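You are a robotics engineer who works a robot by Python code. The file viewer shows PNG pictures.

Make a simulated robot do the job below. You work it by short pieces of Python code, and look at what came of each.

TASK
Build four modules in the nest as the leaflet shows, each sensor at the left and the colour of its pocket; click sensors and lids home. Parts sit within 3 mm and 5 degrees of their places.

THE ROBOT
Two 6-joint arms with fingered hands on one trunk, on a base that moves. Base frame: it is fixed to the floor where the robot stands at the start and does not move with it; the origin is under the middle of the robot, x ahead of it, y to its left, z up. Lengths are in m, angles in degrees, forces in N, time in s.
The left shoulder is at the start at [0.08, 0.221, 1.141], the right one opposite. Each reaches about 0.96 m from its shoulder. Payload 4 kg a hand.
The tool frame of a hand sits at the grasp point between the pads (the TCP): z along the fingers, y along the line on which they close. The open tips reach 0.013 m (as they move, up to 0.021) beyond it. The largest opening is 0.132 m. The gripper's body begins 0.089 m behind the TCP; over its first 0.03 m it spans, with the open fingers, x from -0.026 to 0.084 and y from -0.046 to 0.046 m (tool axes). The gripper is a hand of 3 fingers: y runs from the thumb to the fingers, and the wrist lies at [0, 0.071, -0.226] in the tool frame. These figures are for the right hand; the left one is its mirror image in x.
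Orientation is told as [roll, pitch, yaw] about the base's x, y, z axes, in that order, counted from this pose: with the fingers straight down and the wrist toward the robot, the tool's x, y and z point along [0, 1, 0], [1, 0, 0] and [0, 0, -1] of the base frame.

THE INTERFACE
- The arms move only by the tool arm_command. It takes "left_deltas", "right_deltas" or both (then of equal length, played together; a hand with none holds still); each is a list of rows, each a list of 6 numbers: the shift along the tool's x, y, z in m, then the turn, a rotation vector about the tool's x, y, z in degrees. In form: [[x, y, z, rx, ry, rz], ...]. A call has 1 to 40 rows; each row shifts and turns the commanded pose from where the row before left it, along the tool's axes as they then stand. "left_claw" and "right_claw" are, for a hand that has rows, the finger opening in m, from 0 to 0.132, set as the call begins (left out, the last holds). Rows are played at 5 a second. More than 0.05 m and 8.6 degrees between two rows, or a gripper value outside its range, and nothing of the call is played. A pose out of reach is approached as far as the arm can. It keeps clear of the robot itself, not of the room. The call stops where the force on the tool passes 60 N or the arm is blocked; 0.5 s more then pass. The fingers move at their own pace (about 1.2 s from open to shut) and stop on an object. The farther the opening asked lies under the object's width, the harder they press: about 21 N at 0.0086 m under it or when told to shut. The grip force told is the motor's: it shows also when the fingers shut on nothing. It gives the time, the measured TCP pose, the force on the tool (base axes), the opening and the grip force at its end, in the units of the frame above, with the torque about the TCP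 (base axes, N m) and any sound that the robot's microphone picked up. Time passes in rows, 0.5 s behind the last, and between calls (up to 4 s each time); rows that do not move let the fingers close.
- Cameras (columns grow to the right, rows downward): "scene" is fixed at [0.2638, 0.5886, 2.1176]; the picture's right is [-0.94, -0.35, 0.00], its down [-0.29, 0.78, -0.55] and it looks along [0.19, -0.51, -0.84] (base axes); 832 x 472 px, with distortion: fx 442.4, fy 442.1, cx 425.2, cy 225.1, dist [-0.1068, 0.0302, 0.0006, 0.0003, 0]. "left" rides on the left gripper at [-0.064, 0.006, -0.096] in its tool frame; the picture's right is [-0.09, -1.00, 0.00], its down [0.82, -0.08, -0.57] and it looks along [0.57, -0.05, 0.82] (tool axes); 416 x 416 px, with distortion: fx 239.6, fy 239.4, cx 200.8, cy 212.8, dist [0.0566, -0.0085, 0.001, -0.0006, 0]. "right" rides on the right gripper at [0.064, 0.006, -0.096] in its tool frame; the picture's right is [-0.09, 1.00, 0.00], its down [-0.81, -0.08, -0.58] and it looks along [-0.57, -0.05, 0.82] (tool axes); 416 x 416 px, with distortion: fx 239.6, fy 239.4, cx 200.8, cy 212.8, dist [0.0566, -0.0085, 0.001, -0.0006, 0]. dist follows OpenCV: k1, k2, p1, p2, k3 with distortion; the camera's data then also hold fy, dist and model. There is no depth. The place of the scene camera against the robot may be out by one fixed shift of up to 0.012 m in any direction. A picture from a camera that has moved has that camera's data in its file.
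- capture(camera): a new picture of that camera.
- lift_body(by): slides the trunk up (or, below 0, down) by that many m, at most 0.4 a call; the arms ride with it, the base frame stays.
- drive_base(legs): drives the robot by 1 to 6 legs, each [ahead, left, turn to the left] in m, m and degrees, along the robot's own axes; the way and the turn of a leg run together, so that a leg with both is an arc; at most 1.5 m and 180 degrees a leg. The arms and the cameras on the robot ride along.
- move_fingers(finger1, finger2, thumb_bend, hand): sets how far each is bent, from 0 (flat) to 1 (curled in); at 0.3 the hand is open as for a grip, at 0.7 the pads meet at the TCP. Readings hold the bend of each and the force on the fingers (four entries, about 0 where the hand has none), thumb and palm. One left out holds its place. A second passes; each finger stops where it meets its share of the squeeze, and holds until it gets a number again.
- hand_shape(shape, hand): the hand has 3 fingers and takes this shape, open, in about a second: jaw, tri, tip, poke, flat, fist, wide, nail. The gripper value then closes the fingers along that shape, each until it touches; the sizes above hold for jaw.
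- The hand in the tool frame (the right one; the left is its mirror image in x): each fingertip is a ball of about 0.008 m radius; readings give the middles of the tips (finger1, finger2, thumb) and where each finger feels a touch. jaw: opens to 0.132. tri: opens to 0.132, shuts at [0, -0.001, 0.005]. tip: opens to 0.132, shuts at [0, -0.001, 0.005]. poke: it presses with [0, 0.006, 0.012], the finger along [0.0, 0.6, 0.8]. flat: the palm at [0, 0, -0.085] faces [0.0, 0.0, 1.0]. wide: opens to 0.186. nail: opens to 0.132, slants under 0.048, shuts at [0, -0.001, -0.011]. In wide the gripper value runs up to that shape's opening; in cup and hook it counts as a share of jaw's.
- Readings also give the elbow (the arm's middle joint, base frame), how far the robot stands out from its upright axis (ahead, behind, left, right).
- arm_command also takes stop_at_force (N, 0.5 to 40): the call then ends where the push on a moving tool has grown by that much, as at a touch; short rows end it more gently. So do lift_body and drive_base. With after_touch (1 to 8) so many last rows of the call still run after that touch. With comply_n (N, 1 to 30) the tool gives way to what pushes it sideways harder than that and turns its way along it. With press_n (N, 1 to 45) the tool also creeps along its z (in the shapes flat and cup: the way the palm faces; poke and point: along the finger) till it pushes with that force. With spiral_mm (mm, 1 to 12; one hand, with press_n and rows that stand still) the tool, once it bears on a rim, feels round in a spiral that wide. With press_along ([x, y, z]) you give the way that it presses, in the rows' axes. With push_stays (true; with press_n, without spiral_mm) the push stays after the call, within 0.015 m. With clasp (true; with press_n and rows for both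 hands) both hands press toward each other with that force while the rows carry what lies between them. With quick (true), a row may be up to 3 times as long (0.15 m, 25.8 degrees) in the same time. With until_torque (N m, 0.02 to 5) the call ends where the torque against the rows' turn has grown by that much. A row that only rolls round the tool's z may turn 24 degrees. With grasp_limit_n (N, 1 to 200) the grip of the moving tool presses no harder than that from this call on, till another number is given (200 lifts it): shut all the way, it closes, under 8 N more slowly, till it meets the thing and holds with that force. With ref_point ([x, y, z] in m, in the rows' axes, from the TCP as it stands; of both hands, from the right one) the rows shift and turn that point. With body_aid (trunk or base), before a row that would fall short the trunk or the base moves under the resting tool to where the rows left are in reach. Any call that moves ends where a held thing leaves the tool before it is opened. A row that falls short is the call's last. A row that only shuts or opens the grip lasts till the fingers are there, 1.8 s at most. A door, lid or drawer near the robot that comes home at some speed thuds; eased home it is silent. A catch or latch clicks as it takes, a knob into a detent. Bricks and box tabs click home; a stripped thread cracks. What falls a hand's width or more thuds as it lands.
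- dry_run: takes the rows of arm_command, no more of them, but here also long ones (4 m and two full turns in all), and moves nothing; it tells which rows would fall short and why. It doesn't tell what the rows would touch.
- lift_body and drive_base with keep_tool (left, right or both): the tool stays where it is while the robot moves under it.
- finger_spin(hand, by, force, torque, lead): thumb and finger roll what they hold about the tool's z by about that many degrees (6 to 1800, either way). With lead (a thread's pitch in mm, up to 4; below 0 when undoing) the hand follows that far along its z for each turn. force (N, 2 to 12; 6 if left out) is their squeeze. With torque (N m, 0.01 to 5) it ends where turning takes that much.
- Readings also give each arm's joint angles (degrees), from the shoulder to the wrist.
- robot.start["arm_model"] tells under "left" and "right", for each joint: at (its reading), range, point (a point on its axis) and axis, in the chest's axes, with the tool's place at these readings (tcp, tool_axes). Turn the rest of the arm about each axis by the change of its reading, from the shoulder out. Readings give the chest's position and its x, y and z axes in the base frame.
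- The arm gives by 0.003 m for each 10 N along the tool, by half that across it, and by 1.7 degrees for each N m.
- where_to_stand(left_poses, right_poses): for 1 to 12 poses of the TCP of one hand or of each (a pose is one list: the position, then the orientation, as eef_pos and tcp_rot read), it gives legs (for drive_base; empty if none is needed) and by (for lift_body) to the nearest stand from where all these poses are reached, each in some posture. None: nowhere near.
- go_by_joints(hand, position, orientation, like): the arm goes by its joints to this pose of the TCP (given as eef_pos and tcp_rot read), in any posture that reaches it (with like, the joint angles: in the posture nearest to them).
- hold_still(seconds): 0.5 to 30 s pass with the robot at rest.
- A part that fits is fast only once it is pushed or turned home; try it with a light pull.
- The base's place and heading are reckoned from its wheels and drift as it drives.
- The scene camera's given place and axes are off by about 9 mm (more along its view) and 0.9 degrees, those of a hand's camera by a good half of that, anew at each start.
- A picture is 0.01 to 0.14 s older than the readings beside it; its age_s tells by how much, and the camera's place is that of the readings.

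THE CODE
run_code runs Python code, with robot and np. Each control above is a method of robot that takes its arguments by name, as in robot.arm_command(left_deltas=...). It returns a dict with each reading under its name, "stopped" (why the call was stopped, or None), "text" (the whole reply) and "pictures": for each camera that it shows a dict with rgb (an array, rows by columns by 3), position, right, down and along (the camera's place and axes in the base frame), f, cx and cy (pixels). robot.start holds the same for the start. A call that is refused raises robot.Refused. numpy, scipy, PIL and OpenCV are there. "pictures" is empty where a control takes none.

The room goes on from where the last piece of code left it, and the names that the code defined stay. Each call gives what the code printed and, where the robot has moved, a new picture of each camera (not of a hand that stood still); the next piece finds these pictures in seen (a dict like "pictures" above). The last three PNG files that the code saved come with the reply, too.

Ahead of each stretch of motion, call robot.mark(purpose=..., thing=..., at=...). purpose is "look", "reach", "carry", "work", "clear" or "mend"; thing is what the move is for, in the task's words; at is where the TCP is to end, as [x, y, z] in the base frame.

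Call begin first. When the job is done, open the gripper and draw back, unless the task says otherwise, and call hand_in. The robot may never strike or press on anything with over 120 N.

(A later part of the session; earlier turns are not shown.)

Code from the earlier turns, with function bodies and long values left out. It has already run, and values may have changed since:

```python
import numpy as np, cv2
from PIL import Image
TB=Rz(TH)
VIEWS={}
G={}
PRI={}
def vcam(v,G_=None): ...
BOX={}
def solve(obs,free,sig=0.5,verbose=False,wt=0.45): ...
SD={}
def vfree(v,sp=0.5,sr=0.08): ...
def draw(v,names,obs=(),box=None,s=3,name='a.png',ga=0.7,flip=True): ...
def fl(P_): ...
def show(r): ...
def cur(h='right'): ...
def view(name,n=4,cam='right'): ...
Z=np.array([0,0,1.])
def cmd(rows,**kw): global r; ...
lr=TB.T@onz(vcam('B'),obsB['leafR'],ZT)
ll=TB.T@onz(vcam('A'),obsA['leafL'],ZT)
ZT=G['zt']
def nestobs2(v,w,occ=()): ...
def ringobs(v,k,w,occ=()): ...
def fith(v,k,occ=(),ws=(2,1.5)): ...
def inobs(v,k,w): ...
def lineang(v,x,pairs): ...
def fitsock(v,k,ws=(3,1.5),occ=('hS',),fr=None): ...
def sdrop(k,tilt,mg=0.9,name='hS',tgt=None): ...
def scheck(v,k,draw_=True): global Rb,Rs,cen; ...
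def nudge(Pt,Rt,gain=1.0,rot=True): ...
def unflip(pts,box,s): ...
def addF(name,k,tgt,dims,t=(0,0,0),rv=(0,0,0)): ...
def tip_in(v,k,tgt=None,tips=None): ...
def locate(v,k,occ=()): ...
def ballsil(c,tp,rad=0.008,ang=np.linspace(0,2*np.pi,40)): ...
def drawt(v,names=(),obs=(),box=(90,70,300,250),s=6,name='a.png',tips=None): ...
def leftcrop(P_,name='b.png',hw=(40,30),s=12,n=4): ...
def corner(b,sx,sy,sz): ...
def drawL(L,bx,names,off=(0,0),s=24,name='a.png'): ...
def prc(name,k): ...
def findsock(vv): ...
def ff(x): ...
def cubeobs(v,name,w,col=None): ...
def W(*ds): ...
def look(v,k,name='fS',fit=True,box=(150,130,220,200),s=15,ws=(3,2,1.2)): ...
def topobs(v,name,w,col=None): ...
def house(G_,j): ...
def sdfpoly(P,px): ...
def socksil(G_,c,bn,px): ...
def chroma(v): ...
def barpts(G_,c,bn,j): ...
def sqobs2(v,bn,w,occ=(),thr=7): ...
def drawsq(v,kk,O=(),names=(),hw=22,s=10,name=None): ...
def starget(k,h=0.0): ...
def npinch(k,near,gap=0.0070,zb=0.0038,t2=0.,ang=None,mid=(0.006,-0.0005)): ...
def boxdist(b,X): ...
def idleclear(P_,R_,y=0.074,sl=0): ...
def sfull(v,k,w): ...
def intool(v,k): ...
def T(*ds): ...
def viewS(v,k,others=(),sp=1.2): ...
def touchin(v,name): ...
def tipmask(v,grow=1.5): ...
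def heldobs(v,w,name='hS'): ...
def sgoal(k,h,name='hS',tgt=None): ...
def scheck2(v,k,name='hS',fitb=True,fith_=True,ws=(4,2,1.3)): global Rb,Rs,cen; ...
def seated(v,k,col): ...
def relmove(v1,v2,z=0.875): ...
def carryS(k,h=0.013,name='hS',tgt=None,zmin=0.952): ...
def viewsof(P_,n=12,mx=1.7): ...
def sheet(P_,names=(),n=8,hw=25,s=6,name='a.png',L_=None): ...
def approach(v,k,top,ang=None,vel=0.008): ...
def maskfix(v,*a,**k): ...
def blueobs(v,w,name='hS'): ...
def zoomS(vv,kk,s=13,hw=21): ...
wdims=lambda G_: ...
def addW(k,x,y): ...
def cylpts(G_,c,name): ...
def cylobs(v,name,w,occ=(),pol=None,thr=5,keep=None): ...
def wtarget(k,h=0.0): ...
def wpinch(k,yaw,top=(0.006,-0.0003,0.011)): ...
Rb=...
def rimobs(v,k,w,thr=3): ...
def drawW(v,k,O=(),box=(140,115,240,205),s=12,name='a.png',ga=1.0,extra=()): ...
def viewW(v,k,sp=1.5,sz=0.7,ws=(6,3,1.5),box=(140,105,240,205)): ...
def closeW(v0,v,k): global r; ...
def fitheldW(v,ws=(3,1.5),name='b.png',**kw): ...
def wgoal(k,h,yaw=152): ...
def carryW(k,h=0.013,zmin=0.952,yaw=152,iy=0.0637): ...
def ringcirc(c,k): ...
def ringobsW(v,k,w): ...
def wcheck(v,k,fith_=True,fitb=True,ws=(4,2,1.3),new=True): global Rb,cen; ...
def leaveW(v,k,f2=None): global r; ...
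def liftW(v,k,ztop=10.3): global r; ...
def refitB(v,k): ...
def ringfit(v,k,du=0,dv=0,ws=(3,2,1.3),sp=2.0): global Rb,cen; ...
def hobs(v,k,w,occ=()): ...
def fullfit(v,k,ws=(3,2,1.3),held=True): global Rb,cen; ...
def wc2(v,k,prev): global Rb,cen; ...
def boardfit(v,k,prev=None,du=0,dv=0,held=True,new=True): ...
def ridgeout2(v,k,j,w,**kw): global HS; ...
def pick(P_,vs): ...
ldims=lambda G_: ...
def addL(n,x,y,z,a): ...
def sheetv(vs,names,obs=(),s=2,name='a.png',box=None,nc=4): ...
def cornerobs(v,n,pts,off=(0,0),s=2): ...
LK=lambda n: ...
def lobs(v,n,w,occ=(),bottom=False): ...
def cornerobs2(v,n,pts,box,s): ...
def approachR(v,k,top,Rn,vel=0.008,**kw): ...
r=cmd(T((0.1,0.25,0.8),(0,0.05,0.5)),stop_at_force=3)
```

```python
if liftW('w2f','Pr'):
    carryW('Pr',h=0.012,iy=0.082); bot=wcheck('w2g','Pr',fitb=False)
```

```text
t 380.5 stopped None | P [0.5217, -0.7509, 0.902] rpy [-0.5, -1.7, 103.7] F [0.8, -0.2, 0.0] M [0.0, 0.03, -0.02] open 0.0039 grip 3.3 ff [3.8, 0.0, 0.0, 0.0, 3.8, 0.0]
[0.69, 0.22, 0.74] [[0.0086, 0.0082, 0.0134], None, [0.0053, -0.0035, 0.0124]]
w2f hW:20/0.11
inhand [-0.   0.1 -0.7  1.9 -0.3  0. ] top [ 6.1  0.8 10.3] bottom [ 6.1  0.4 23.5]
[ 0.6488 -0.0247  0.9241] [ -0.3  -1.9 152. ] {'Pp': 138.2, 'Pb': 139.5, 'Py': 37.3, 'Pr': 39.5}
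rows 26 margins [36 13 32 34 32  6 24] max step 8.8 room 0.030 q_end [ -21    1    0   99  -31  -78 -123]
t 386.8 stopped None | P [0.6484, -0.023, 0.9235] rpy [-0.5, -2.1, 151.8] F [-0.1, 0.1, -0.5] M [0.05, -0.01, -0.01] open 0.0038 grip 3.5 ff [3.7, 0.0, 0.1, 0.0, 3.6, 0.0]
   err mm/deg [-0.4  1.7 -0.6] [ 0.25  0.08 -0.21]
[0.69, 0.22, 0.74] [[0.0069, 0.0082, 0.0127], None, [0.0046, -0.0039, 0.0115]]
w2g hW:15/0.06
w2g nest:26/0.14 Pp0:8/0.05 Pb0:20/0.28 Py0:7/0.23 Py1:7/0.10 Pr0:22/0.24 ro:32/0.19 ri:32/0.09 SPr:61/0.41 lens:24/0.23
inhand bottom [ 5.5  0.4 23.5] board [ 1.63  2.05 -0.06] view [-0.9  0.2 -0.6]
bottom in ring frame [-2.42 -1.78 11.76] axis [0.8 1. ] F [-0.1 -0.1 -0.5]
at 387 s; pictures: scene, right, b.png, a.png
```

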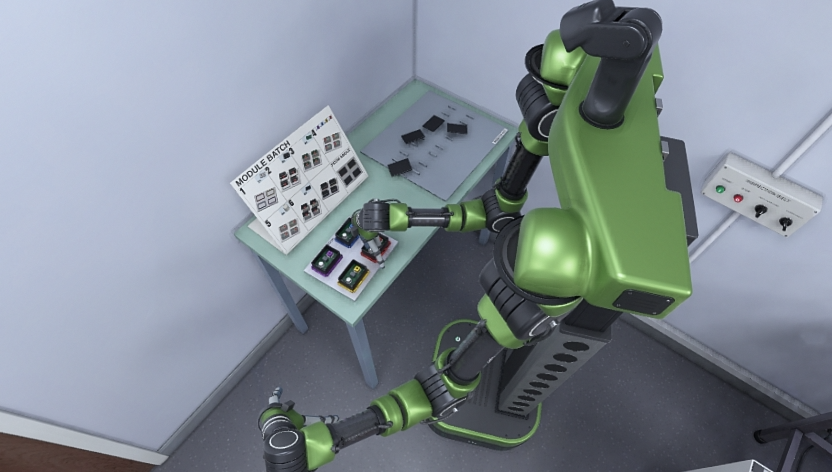

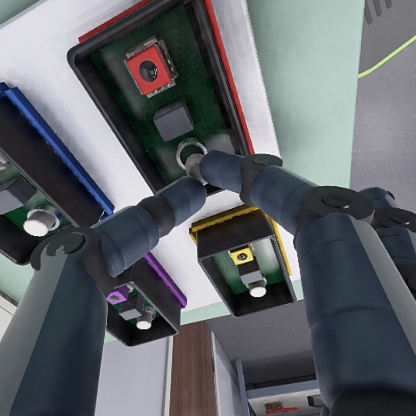

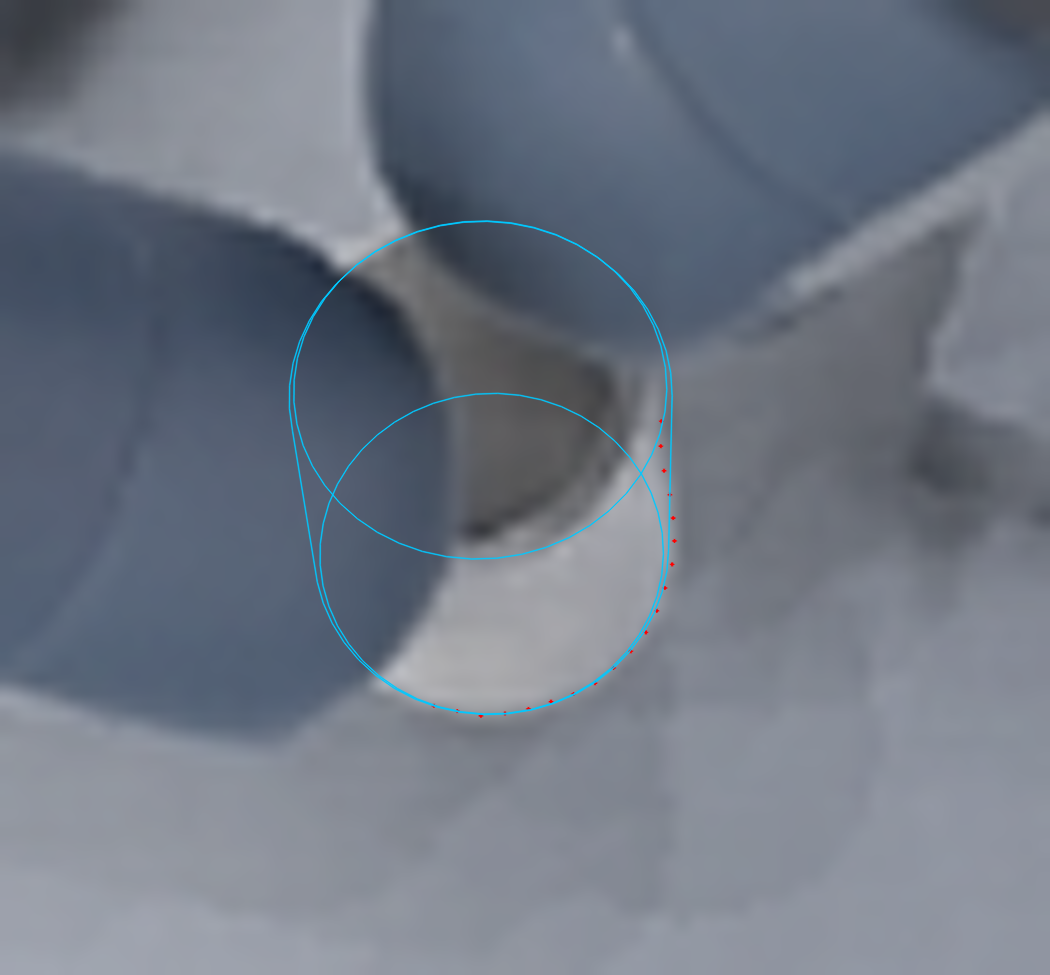

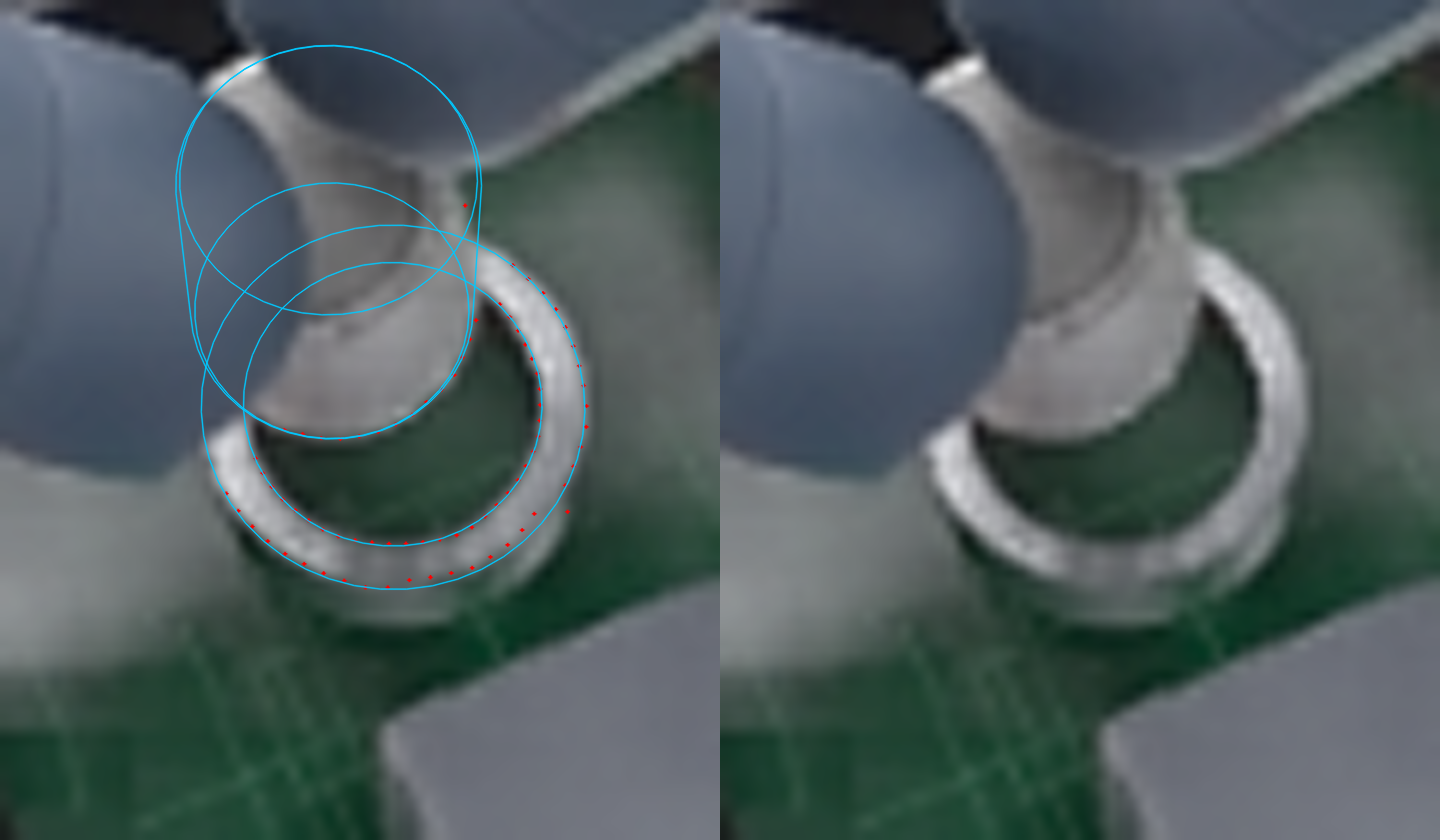

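```python
r=cmd(W((1.4,0.85,-2.0),(0.8,0.5,-1.7),(0,0,-0.6)),stop_at_force=2.5)
bot=wc2('w2h','Pr','w2g')
```

```text
t 387.7 stopped None | P [0.6485, -0.0253, 0.9216] rpy [-0.4, -2.1, 151.8] F [-0.2, -0.8, -0.6] M [0.03, -0.03, 0.0] open 0.0038 grip 3.9 ff [3.7, 0.0, 0.1, 0.0, 3.5, 0.0]
w2h nest:28/0.27 Pp0:8/0.09 Pb0:20/0.35 Py0:1/0.69 Py1:8/0.16 Pr0:22/0.76 HPr:104/0.43 ro:24/0.33 ri:18/0.13 SPr:42/0.51 lens:24/0.24
w2h ro:24/0.08 ri:18/0.06
view [-0.2 -0.5 -1.4] bottom in ring frame [-0.03 -0.03  7.9 ] F [ 0.8 -0.1 -0.6]
at 388 s; pictures: scene, right, a.png
```

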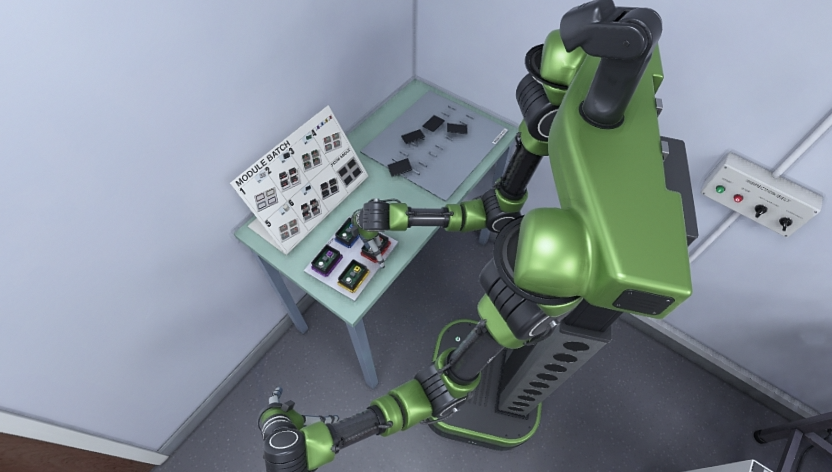

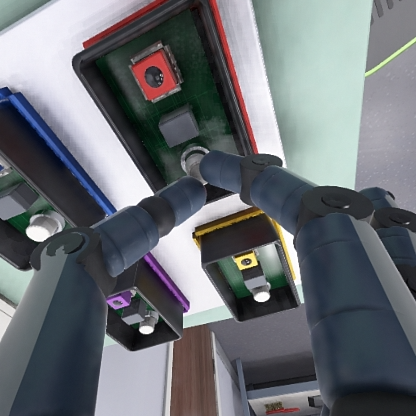

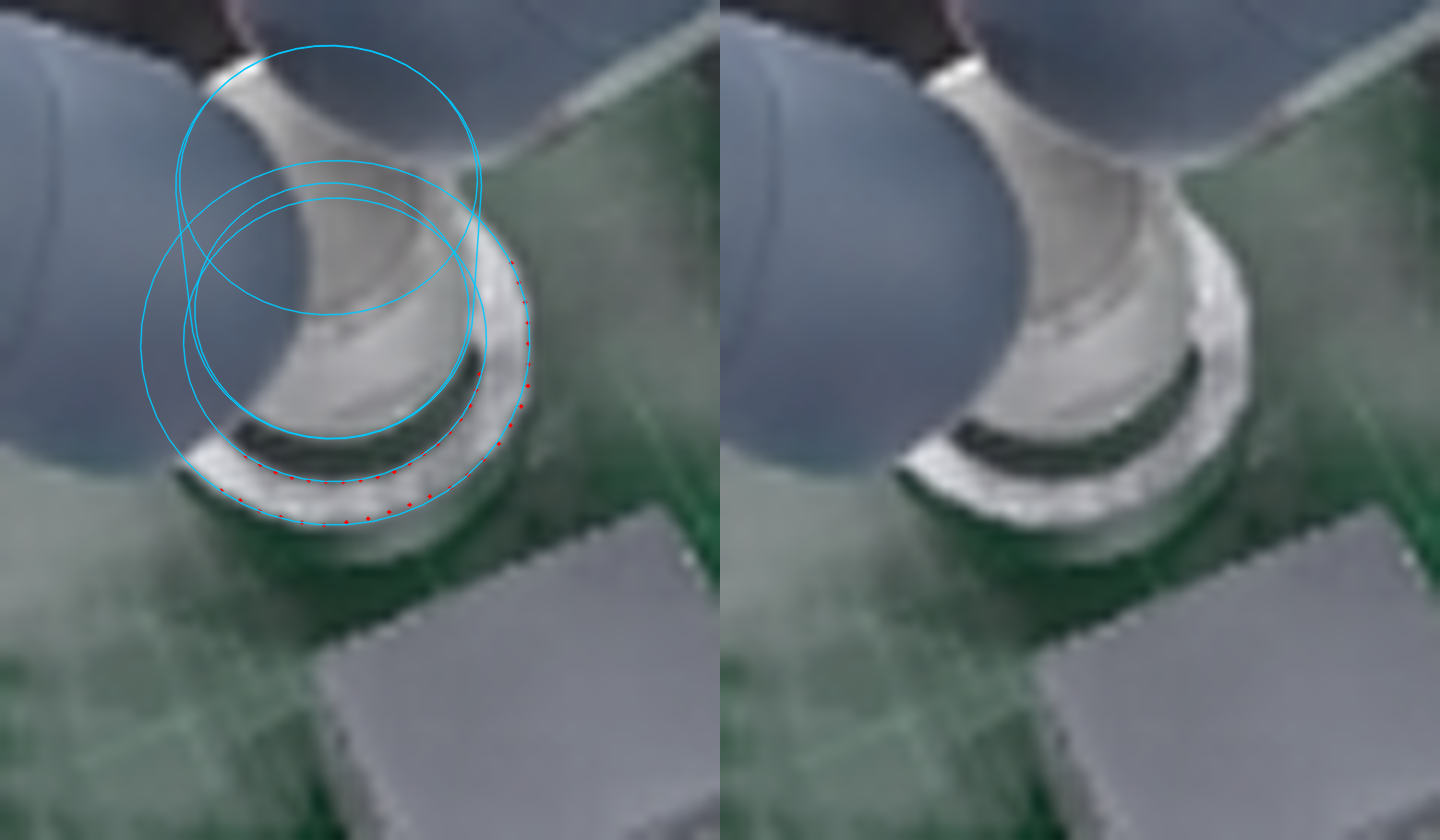

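```python
r=cmd(W((0.15,-0.05,-0.9),(0.0,0,-0.8)),stop_at_force=2.5)
bot=wc2('w2i','Pr','w2h')
```

```text
t 388.6 stopped None | P [0.6491, -0.0244, 0.918] rpy [-0.4, -2.1, 151.8] F [0.0, 0.6, 0.2] M [-0.02, -0.02, -0.02] open 0.0038 grip 3.7 ff [3.8, 0.0, 0.0, 0.0, 3.6, 0.0]
w2i nest:22/0.68 Pp0:9/0.11 Pb0:12/0.42 Py0:1/1.21 Py1:9/0.49 Pr0:5/1.45 HPr:105/0.14 ro:13/0.37 ri:19/1.01 SPr:24/0.71 lens:9/0.77
w2i ro:14/0.24 ri:19/0.18
view [-0.6 -0.6 -1.3] bottom in ring frame [-0.08 -0.27  4.73] F [-0.6 -0.1  0.2]
at 389 s; pictures: scene, a.png
```

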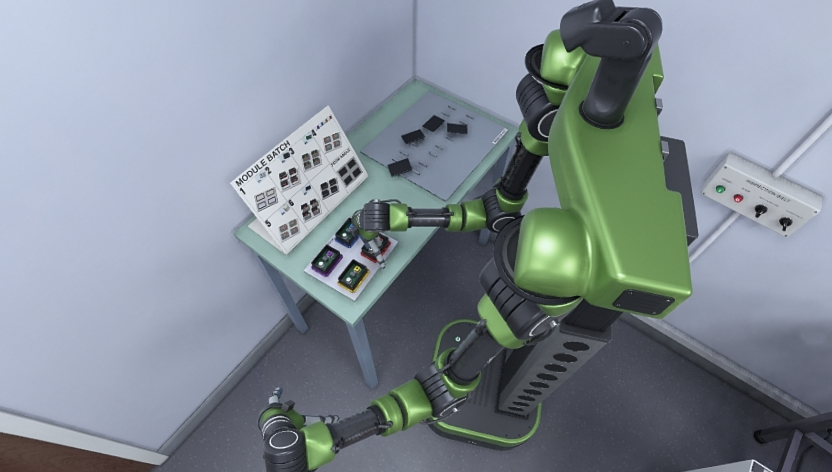

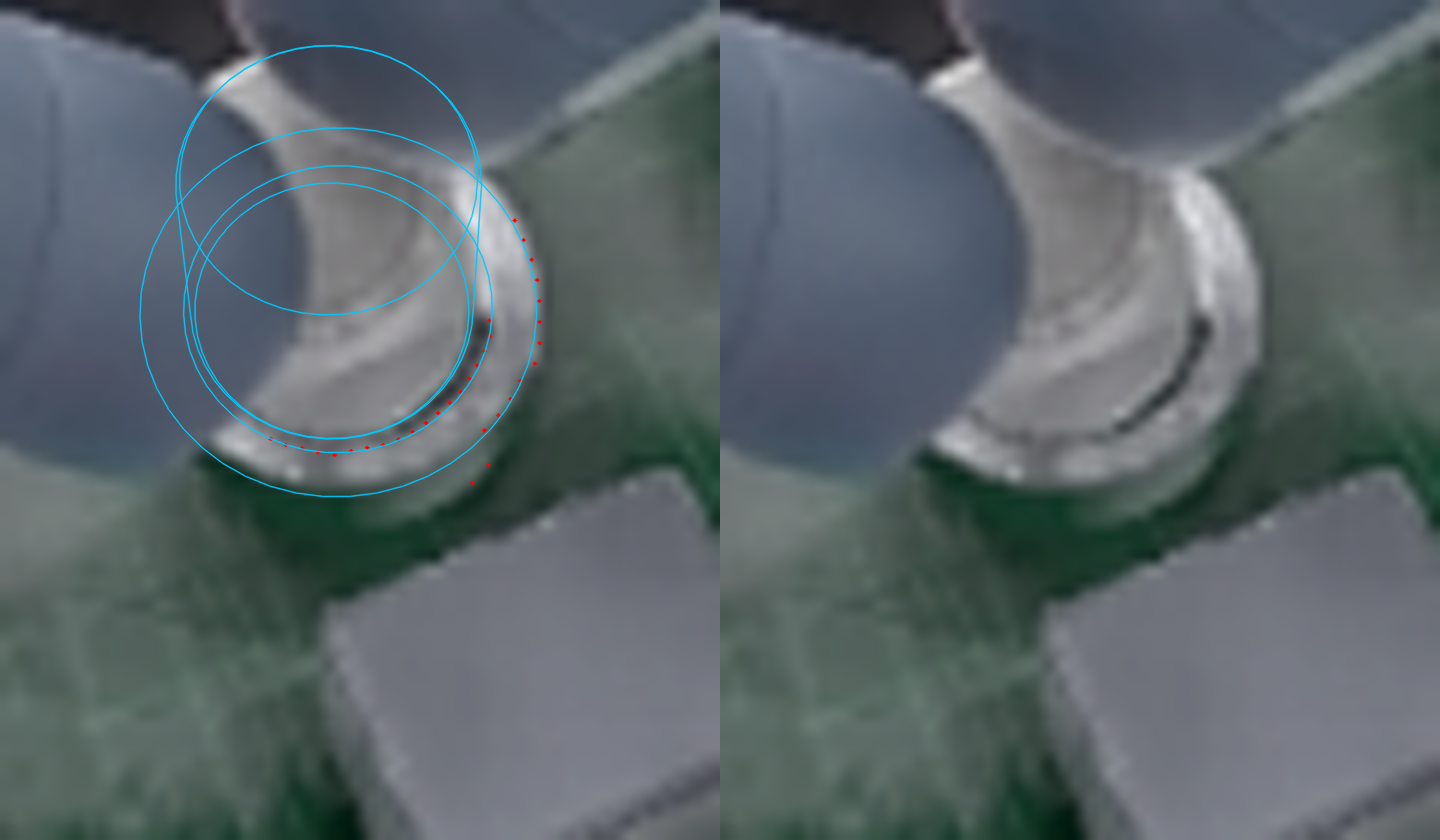

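```python
v='w2i'; ks=vfree(v)
for q_ in ks: G[q_]=0
G[ks[3]]=-0.8; G[ks[4]]=-1.0; G[ks[5]]=0
bot=wcheck(v,'Pr',fith_=False,fitb=False,new=False)
```

```text
w2i nest:23/0.17 Pp0:9/0.10 Pb0:12/0.09 Py0:1/0.23 Py1:8/0.06 Pr0:23/0.16 ro:24/0.23 SPr:42/0.21 lens:24/0.42
inhand bottom [ 5.5  0.4 23.5] board [ 1.63  2.05 -0.06] view [-1.2 -1.4 -0.1]
bottom in ring frame [ 0.77 -0.68  5.97] axis [0.8 1. ] F [-0.6 -0.1  0.2]
at 389 s; pictures: a.png
```

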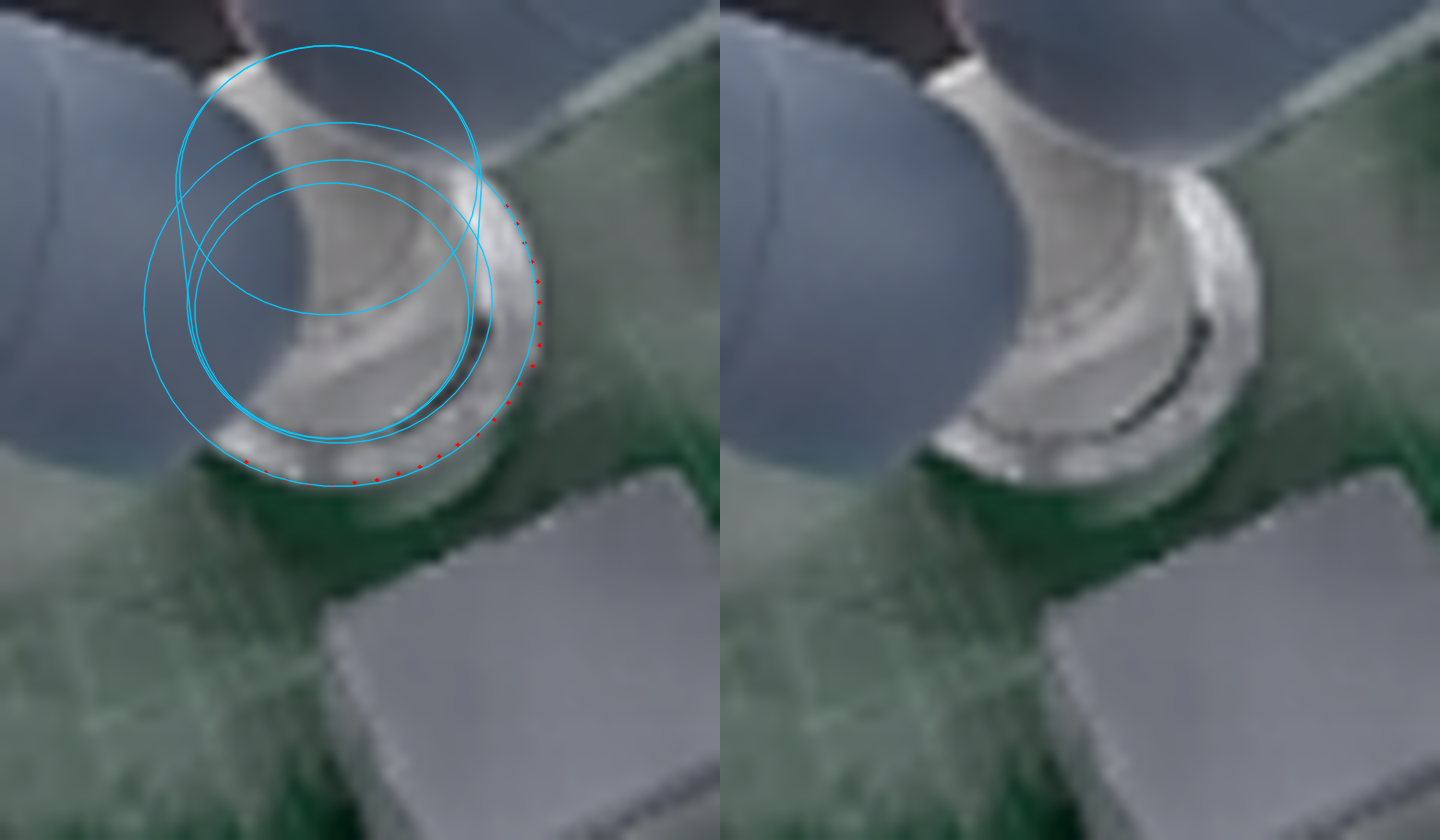

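```python
r=cmd(W((-0.2,0.3,-0.2),(0,0.05,-0.6),*[(0,0,-1.0)]*3,*[(0,0,-0.55)]*4),stop_at_force=2.5)
bot=wcheck('w2j','Pr',fith_=False,fitb=False); print(r['right_bend'],r.get('right_touch'))
```

```text
t 390.6 stopped None | P [0.6491, -0.0256, 0.9133] rpy [-0.5, -2.1, 151.8] F [0.4, 0.3, 0.3] M [0.0, -0.02, -0.01] open 0.0038 grip 3.6 ff [3.7, 0.1, 0.0, 0.0, 3.5, 0.0]
w2j nest:26/0.11 Pp0:9/0.16 Pb0:13/0.08 Py0:2/0.54 Py1:9/0.41 Pr0:21/0.47 ro:13/0.23 SPr:44/0.18 lens:24/0.46
inhand bottom [ 5.5  0.4 23.5] board [ 1.63  2.05 -0.06] view [-1.5 -0.2  0. ]
bottom in ring frame [ 0.65 -0.37  1.05] axis [0.7 1.1] F [-0.4  0.3  0.3]
[0.69, 0.22, 0.74] [[0.0066, 0.0092, 0.0133], None, [0.0052, -0.0038, 0.0114]]
at 391 s; pictures: scene, right, a.png
```

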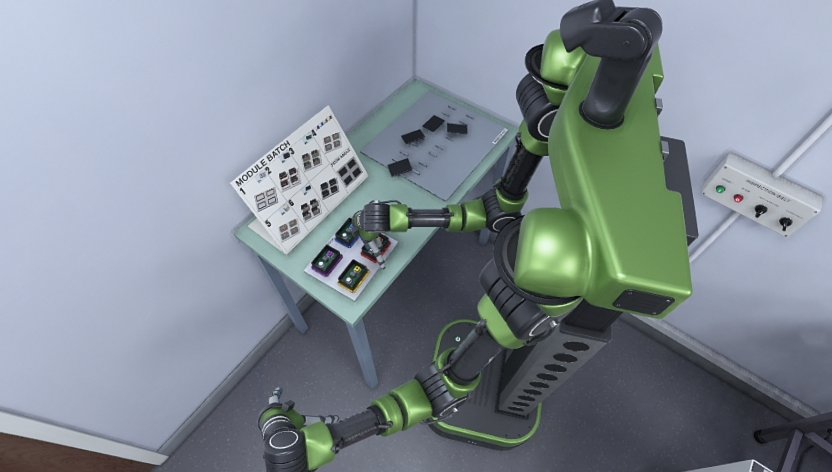

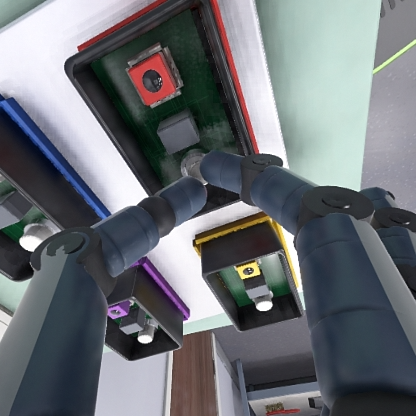

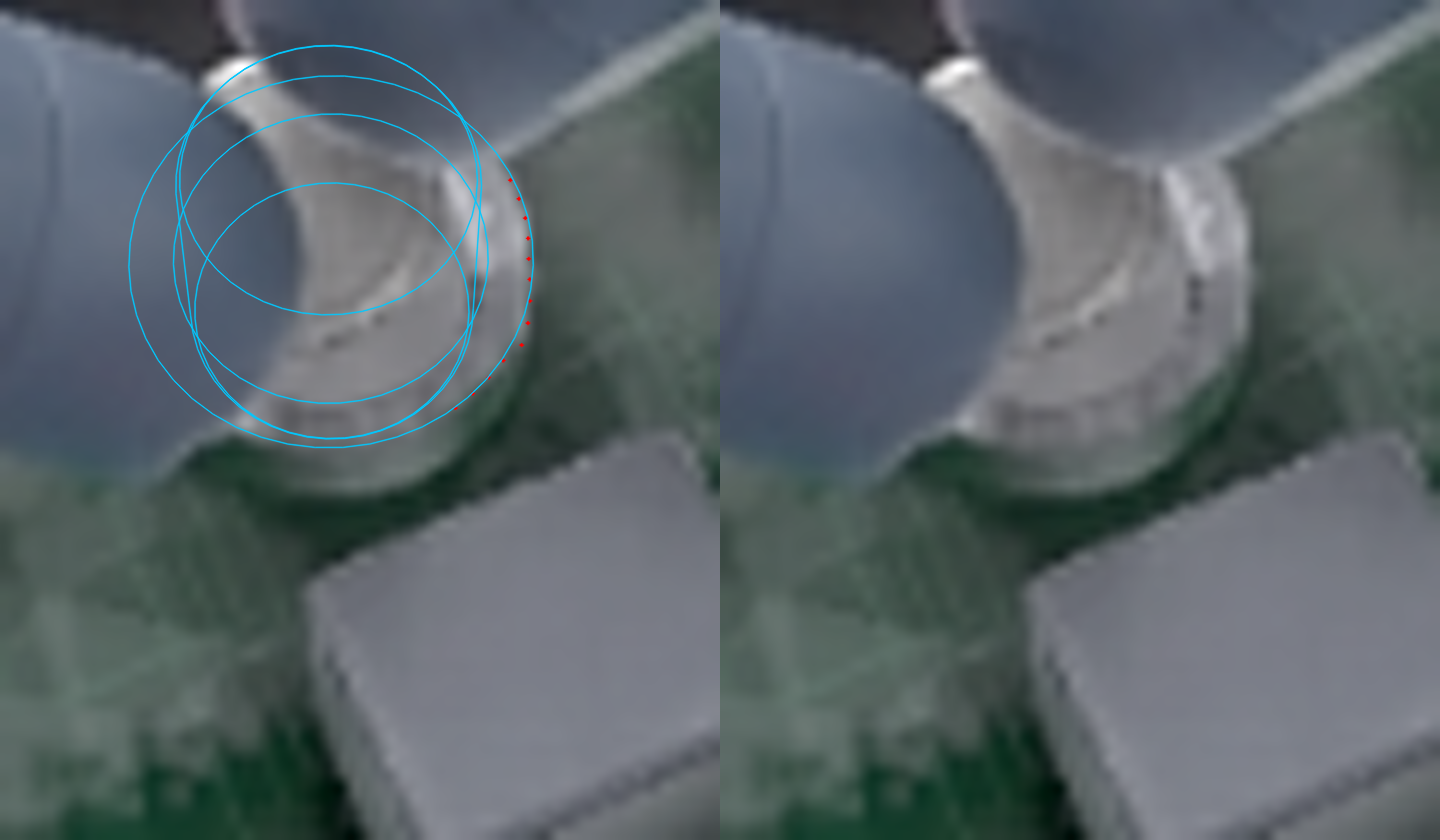

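```python
robot.mark(purpose='work',thing='board',at=fl(cur()[0]+Rb@np.array([-0.0012,-0.0013,0])))
r=cmd(W(*[(-0.38,-0.42,-0.05)]*3),stop_at_force=3)
print(r['right_bend'],r.get('right_touch'))
def boardfit2(v,k,du=0,dv=0,held=True,new=True,init=None):
    if new: view(v,n=6); maskfix(v,90)
    ks=vfree(v); bn='B'+k; sn='S'+k
    if init is not None:
        for i in (3,4,5): G[ks[i]]=init[i-3]
    for i in (3,4,5): PRI[ks[i]]=(0,1.5 if i<5 else 1.0)
    for w in (4,2.5,1.3): O2=nestobs2(v,w); solve(O2,ks,verbose=w<2)
    G[bn+'u']+=du; G[bn+'v']+=dv
    for n in 'uva': PRI[bn+n]=(G[bn+n],2.0)
    b0=BOX[bn](G,None); s0=BOX[sn](G,None); rel_=b0[1].T@(s0[0]-b0[0]); Rr=b0[1].T@s0[1]; old=BOX[sn]
    BOX[sn]=lambda G_,c:(lambda b:(b[0]+b[1]@rel_,b[1]@Rr,s0[2],s0[3]))(BOX[bn](G_,c))
    for w in (3,2,1.3):
        inobs(v,k,w); Os=topobs(v,sn,w,{'Pp':'Sp','Pb':'Sb','Py':'Sy','Pr':'Sr'}[k]); Or=ringobsW(v,k,w)[:1] if held else ringobs(v,bn,w,['wall%d'%j for j in range(4)])[:1]
        solve(Os+Or,[bn+n for n in 'uva'],verbose=w<2)
    BOX[sn]=old
    print('view',np.round([G[q_] for q_ in ks[3:]],1),np.round([SD[q_] for q_ in ks[3:]],1),'board',np.round([G[bn+n] for n in 'uva'],2),'H',np.round([G['H'+k+n] for n in 'uva'],2))
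    draw(v,['H'+k,bn,sn],O2+Or+Os,box=(0,0,330,260),s=4,name='b.png')
boardfit2('w2j','Pr',new=False)
boardfit2('w2k','Pr',-0.5,-0.5,init=(-1,-0.5,0))
```

```text
t 391.6 stopped None | P [0.6479, -0.0255, 0.9119] rpy [-0.4, -2.1, 151.8] F [0.0, 0.6, 1.6] M [-0.02, 0.03, -0.01] open 0.0038 grip 3.8 ff [4.1, 0.0, 0.0, 0.0, 4.1, 0.0]
[0.69, 0.22, 0.74] [[0.0071, 0.0095, 0.013], None, [0.0047, -0.0047, 0.011]]
w2j nest:25/0.15 Pp0:9/0.07 Pb0:13/0.19 Py0:2/0.43 Py1:9/0.22 Pr0:21/0.22
w2j SPr:44/0.15 lens:24/0.33 ro:12/0.22
view [-1.7 -0.2 -0.1] [0.1 0.2 0.2] board [ 1.72  1.76 -0.26] H [-0.78 -0.24  0.09]
w2k nest:25/0.19 Pp0:9/0.05 Pb0:11/0.27 Py0:2/0.19 Py1:9/0.25 Pr0:22/0.24
w2k SPr:45/0.18 lens:24/0.34 ro:23/0.19
view [-0.9  0.4  0.1] [0.1 0.2 0.2] board [ 1.62  1.05 -0.04] H [-0.78 -0.24  0.09]
at 392 s; pictures: scene, b.png
```

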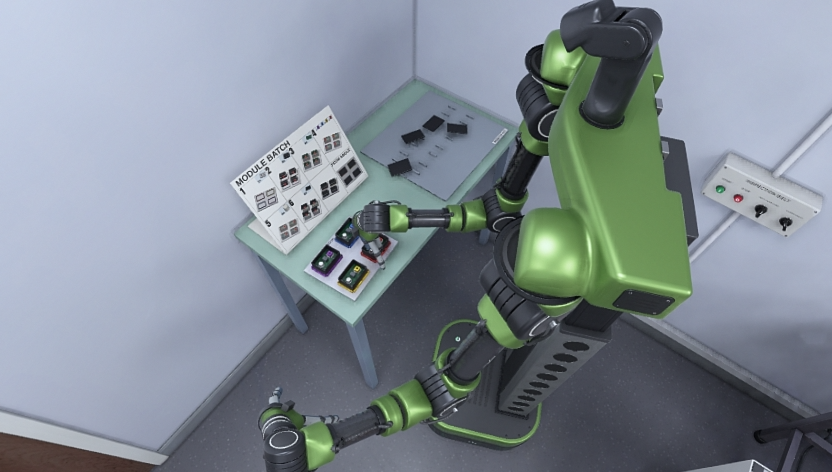

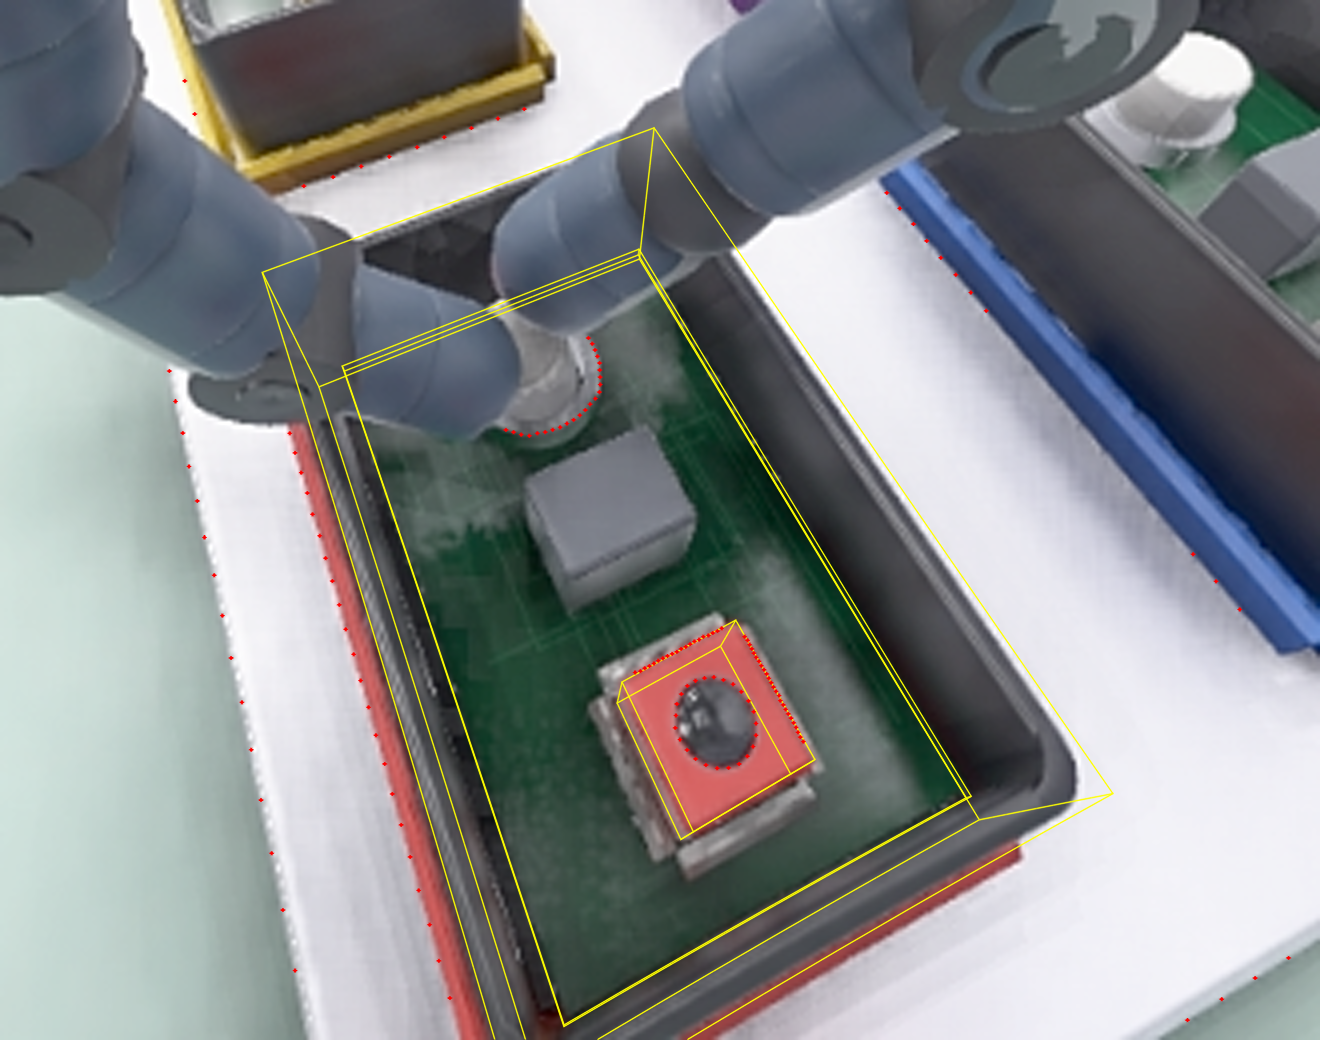

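```python
robot.mark(purpose='clear',thing='white cylinder',at=fl(cur()[0]+Z*0.031))
r=robot.move_fingers(finger1=0.69,thumb_bend=0.712,hand='right'); show(r); print(r['right_bend'],r['right_fingertips'],r.get('right_touch'))
ff_=r['right_finger forces']
if min(ff_[0],ff_[4])<0.6:
    r=cmd(W((0,0,3),(0,0,7),(0,0,10),(0,0,11)))
    v='w2l'; boardfit2(v,'Pr',held=False,init=(-1,0,0)); O=fith(v,'Pr')
    addF('WPr','Pr',wtarget,wdims,(0,0,0),(0,0,0)); c=vcam(v)
    Image.fromarray(np.hstack([drawW(v,'WPr',box=(90,10,280,200),s=4,name=None,ga=0.7,extra=ringcirc(c,'Pr')),draw(v,['HPr'],O,box=(90,10,280,200),s=4,name=None)])).save('a.png')
```

```text
t 393.0 stopped None | P [0.6477, -0.0253, 0.9114] rpy [-0.4, -2.1, 151.8] F [0.2, 0.1, -0.1] M [-0.01, 0.03, -0.02] open 0.008 grip 0.1 ff [0.1, 0.0, 0.1, 0.1, 0.0, 0.1]
[0.68, 0.22, 0.69] [[0.0124, 0.0107, 0.006], [-0.0116, 0.0819, 0.0002], [0.0002, -0.0091, 0.0028]] None
t 394.3 stopped None | P [0.6481, -0.0243, 0.9451] rpy [-0.4, -2.1, 151.8] F [-0.5, -0.5, 0.9] M [-0.01, 0.04, 0.01] open 0.0062 grip 0.1 ff [0.0, 0.1, 0.0, 0.0, 0.1, 0.1]
w2l nest:34/0.13 Pp0:7/0.04 Pb0:18/0.12 Py0:5/0.19 Py1:4/0.48 Pr0:20/0.10
w2l SPr:53/0.38 lens:24/0.20 ro:32/0.22
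view [-0.3  0.4 -0.6] [0.1 0.2 0.3] board [1.56 0.91 0.25] H [-0.78 -0.24  0.09]
w2l HPr:88/0.22
HPru=-0.3519(0.0981)  HPrv=-0.5435(0.0701)  HPra=0.2634(0.2344)
at 394 s; pictures: scene, right, b.png, a.png
```

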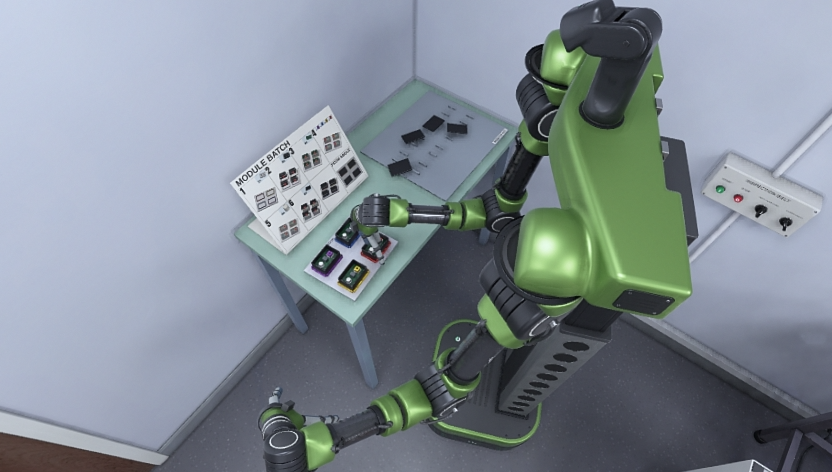

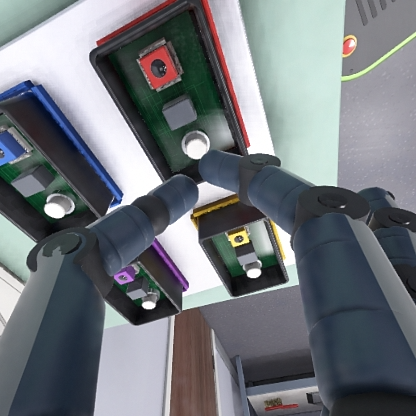

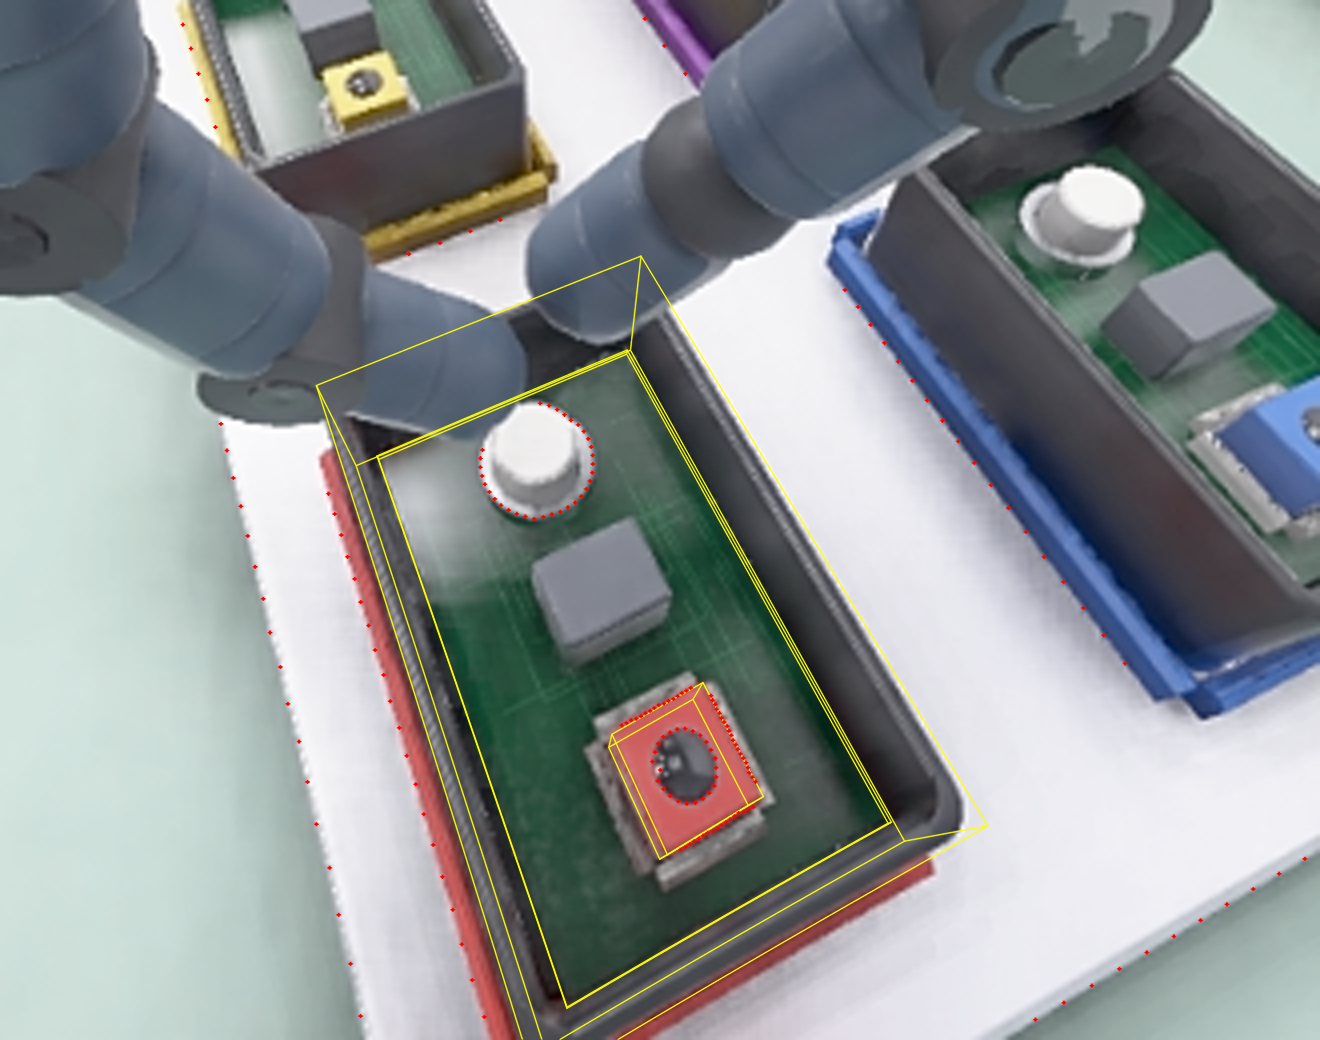

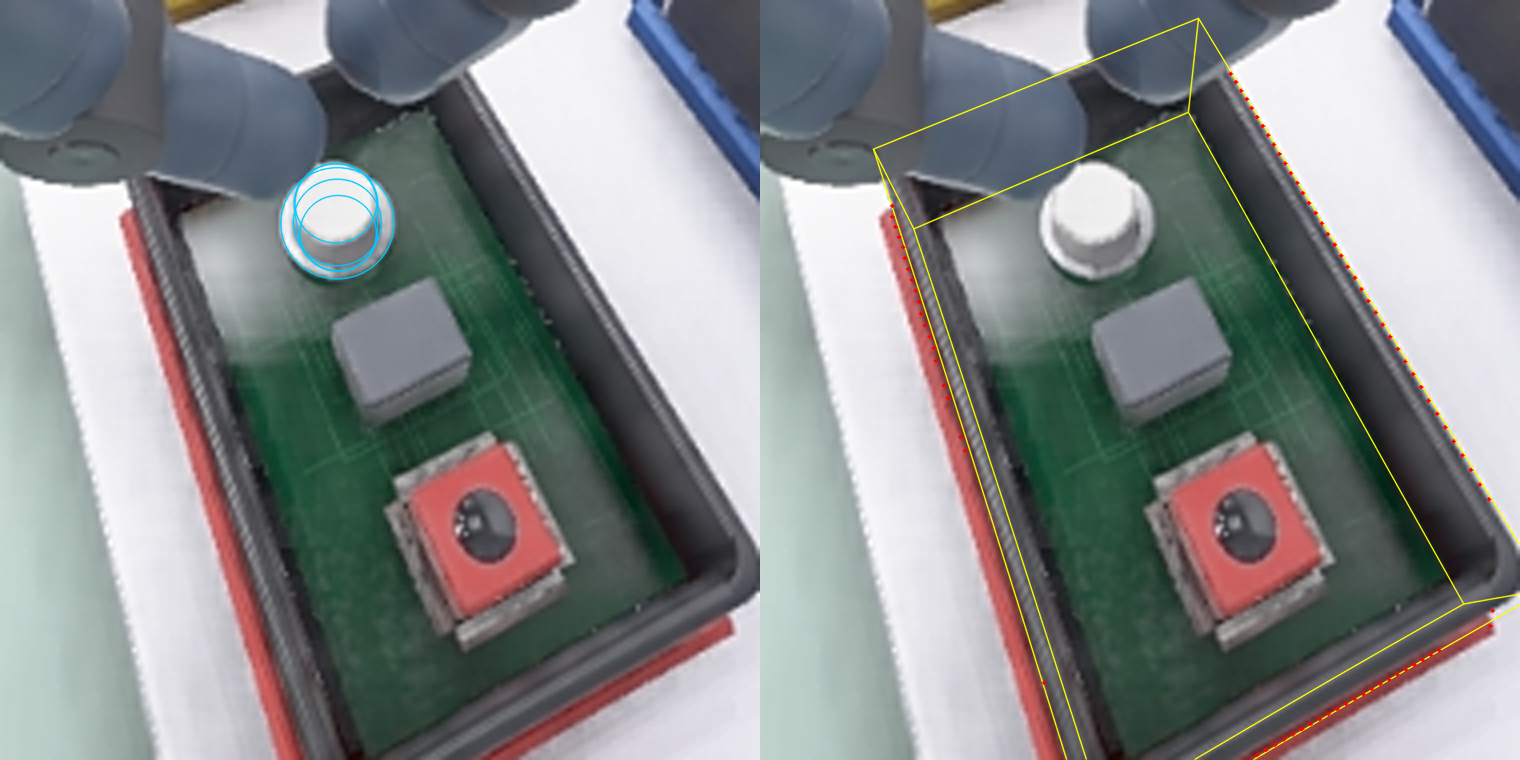

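```python
print(lr,ll,ZT,TB)
cL=TB@np.array([(lr[0]+ll[0])/2+0.07,(lr[1]+ll[1])/2,ZT+0.13]) if True else None
print(cL, viewsof(cL,n=20,mx=1.5))
import os; print(os.listdir('.'))
```

```text
[ 0.86158067 -0.10706726  0.86256555] [0.85953107 0.31598947 0.86256555] 0.8610412161969963 [[ 0.96221799  0.27228025  0.        ]
 [-0.27228025  0.96221799  0.        ]
 [ 0.          0.          1.        ]]
[ 0.9238403  -0.15285763  0.99104122] [(0.275, 'B', [233, 236]), (0.416, 'G', [282, 358])]
['now.json', '.link', '.new', 'a.png', '.mark', 'c.png', '.shown', 'printed.txt', 'pics', 'b.png']
at 394 s; pictures: none, as the robot has not moved
```

```python
print(sorted(os.listdir('pics'))[:10],len(os.listdir('pics')))
ims=[draw(v,[],s=3,name=None,ga=1.0) for v in ('A','B')]
Image.fromarray(np.hstack(ims)).save('a.png')
S_=np.mean([robot.capture(camera='scene')['pictures']['scene']['rgb'] for _ in range(6)],0).astype(np.uint8)
Image.fromarray(cv2.resize(S_[95:310,225:410],None,fx=6,fy=6,interpolation=cv2.INTER_CUBIC)).save('b.png')
if 'LA' in VIEWS: Image.fromarray(cv2.resize(VIEWS['LA']['rgb'],None,fx=3,fy=3,interpolation=cv2.INTER_CUBIC)[::-1,::-1]).save('c.png')
```

```text
['000_left.json', '000_left.png', '000_right.json', '000_right.png', '000_scene.json', '000_scene.png', '001_left.json', '001_left.png', '001_right.json', '001_right.png'] 2990
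at 394 s; pictures: b.png, c.png
```

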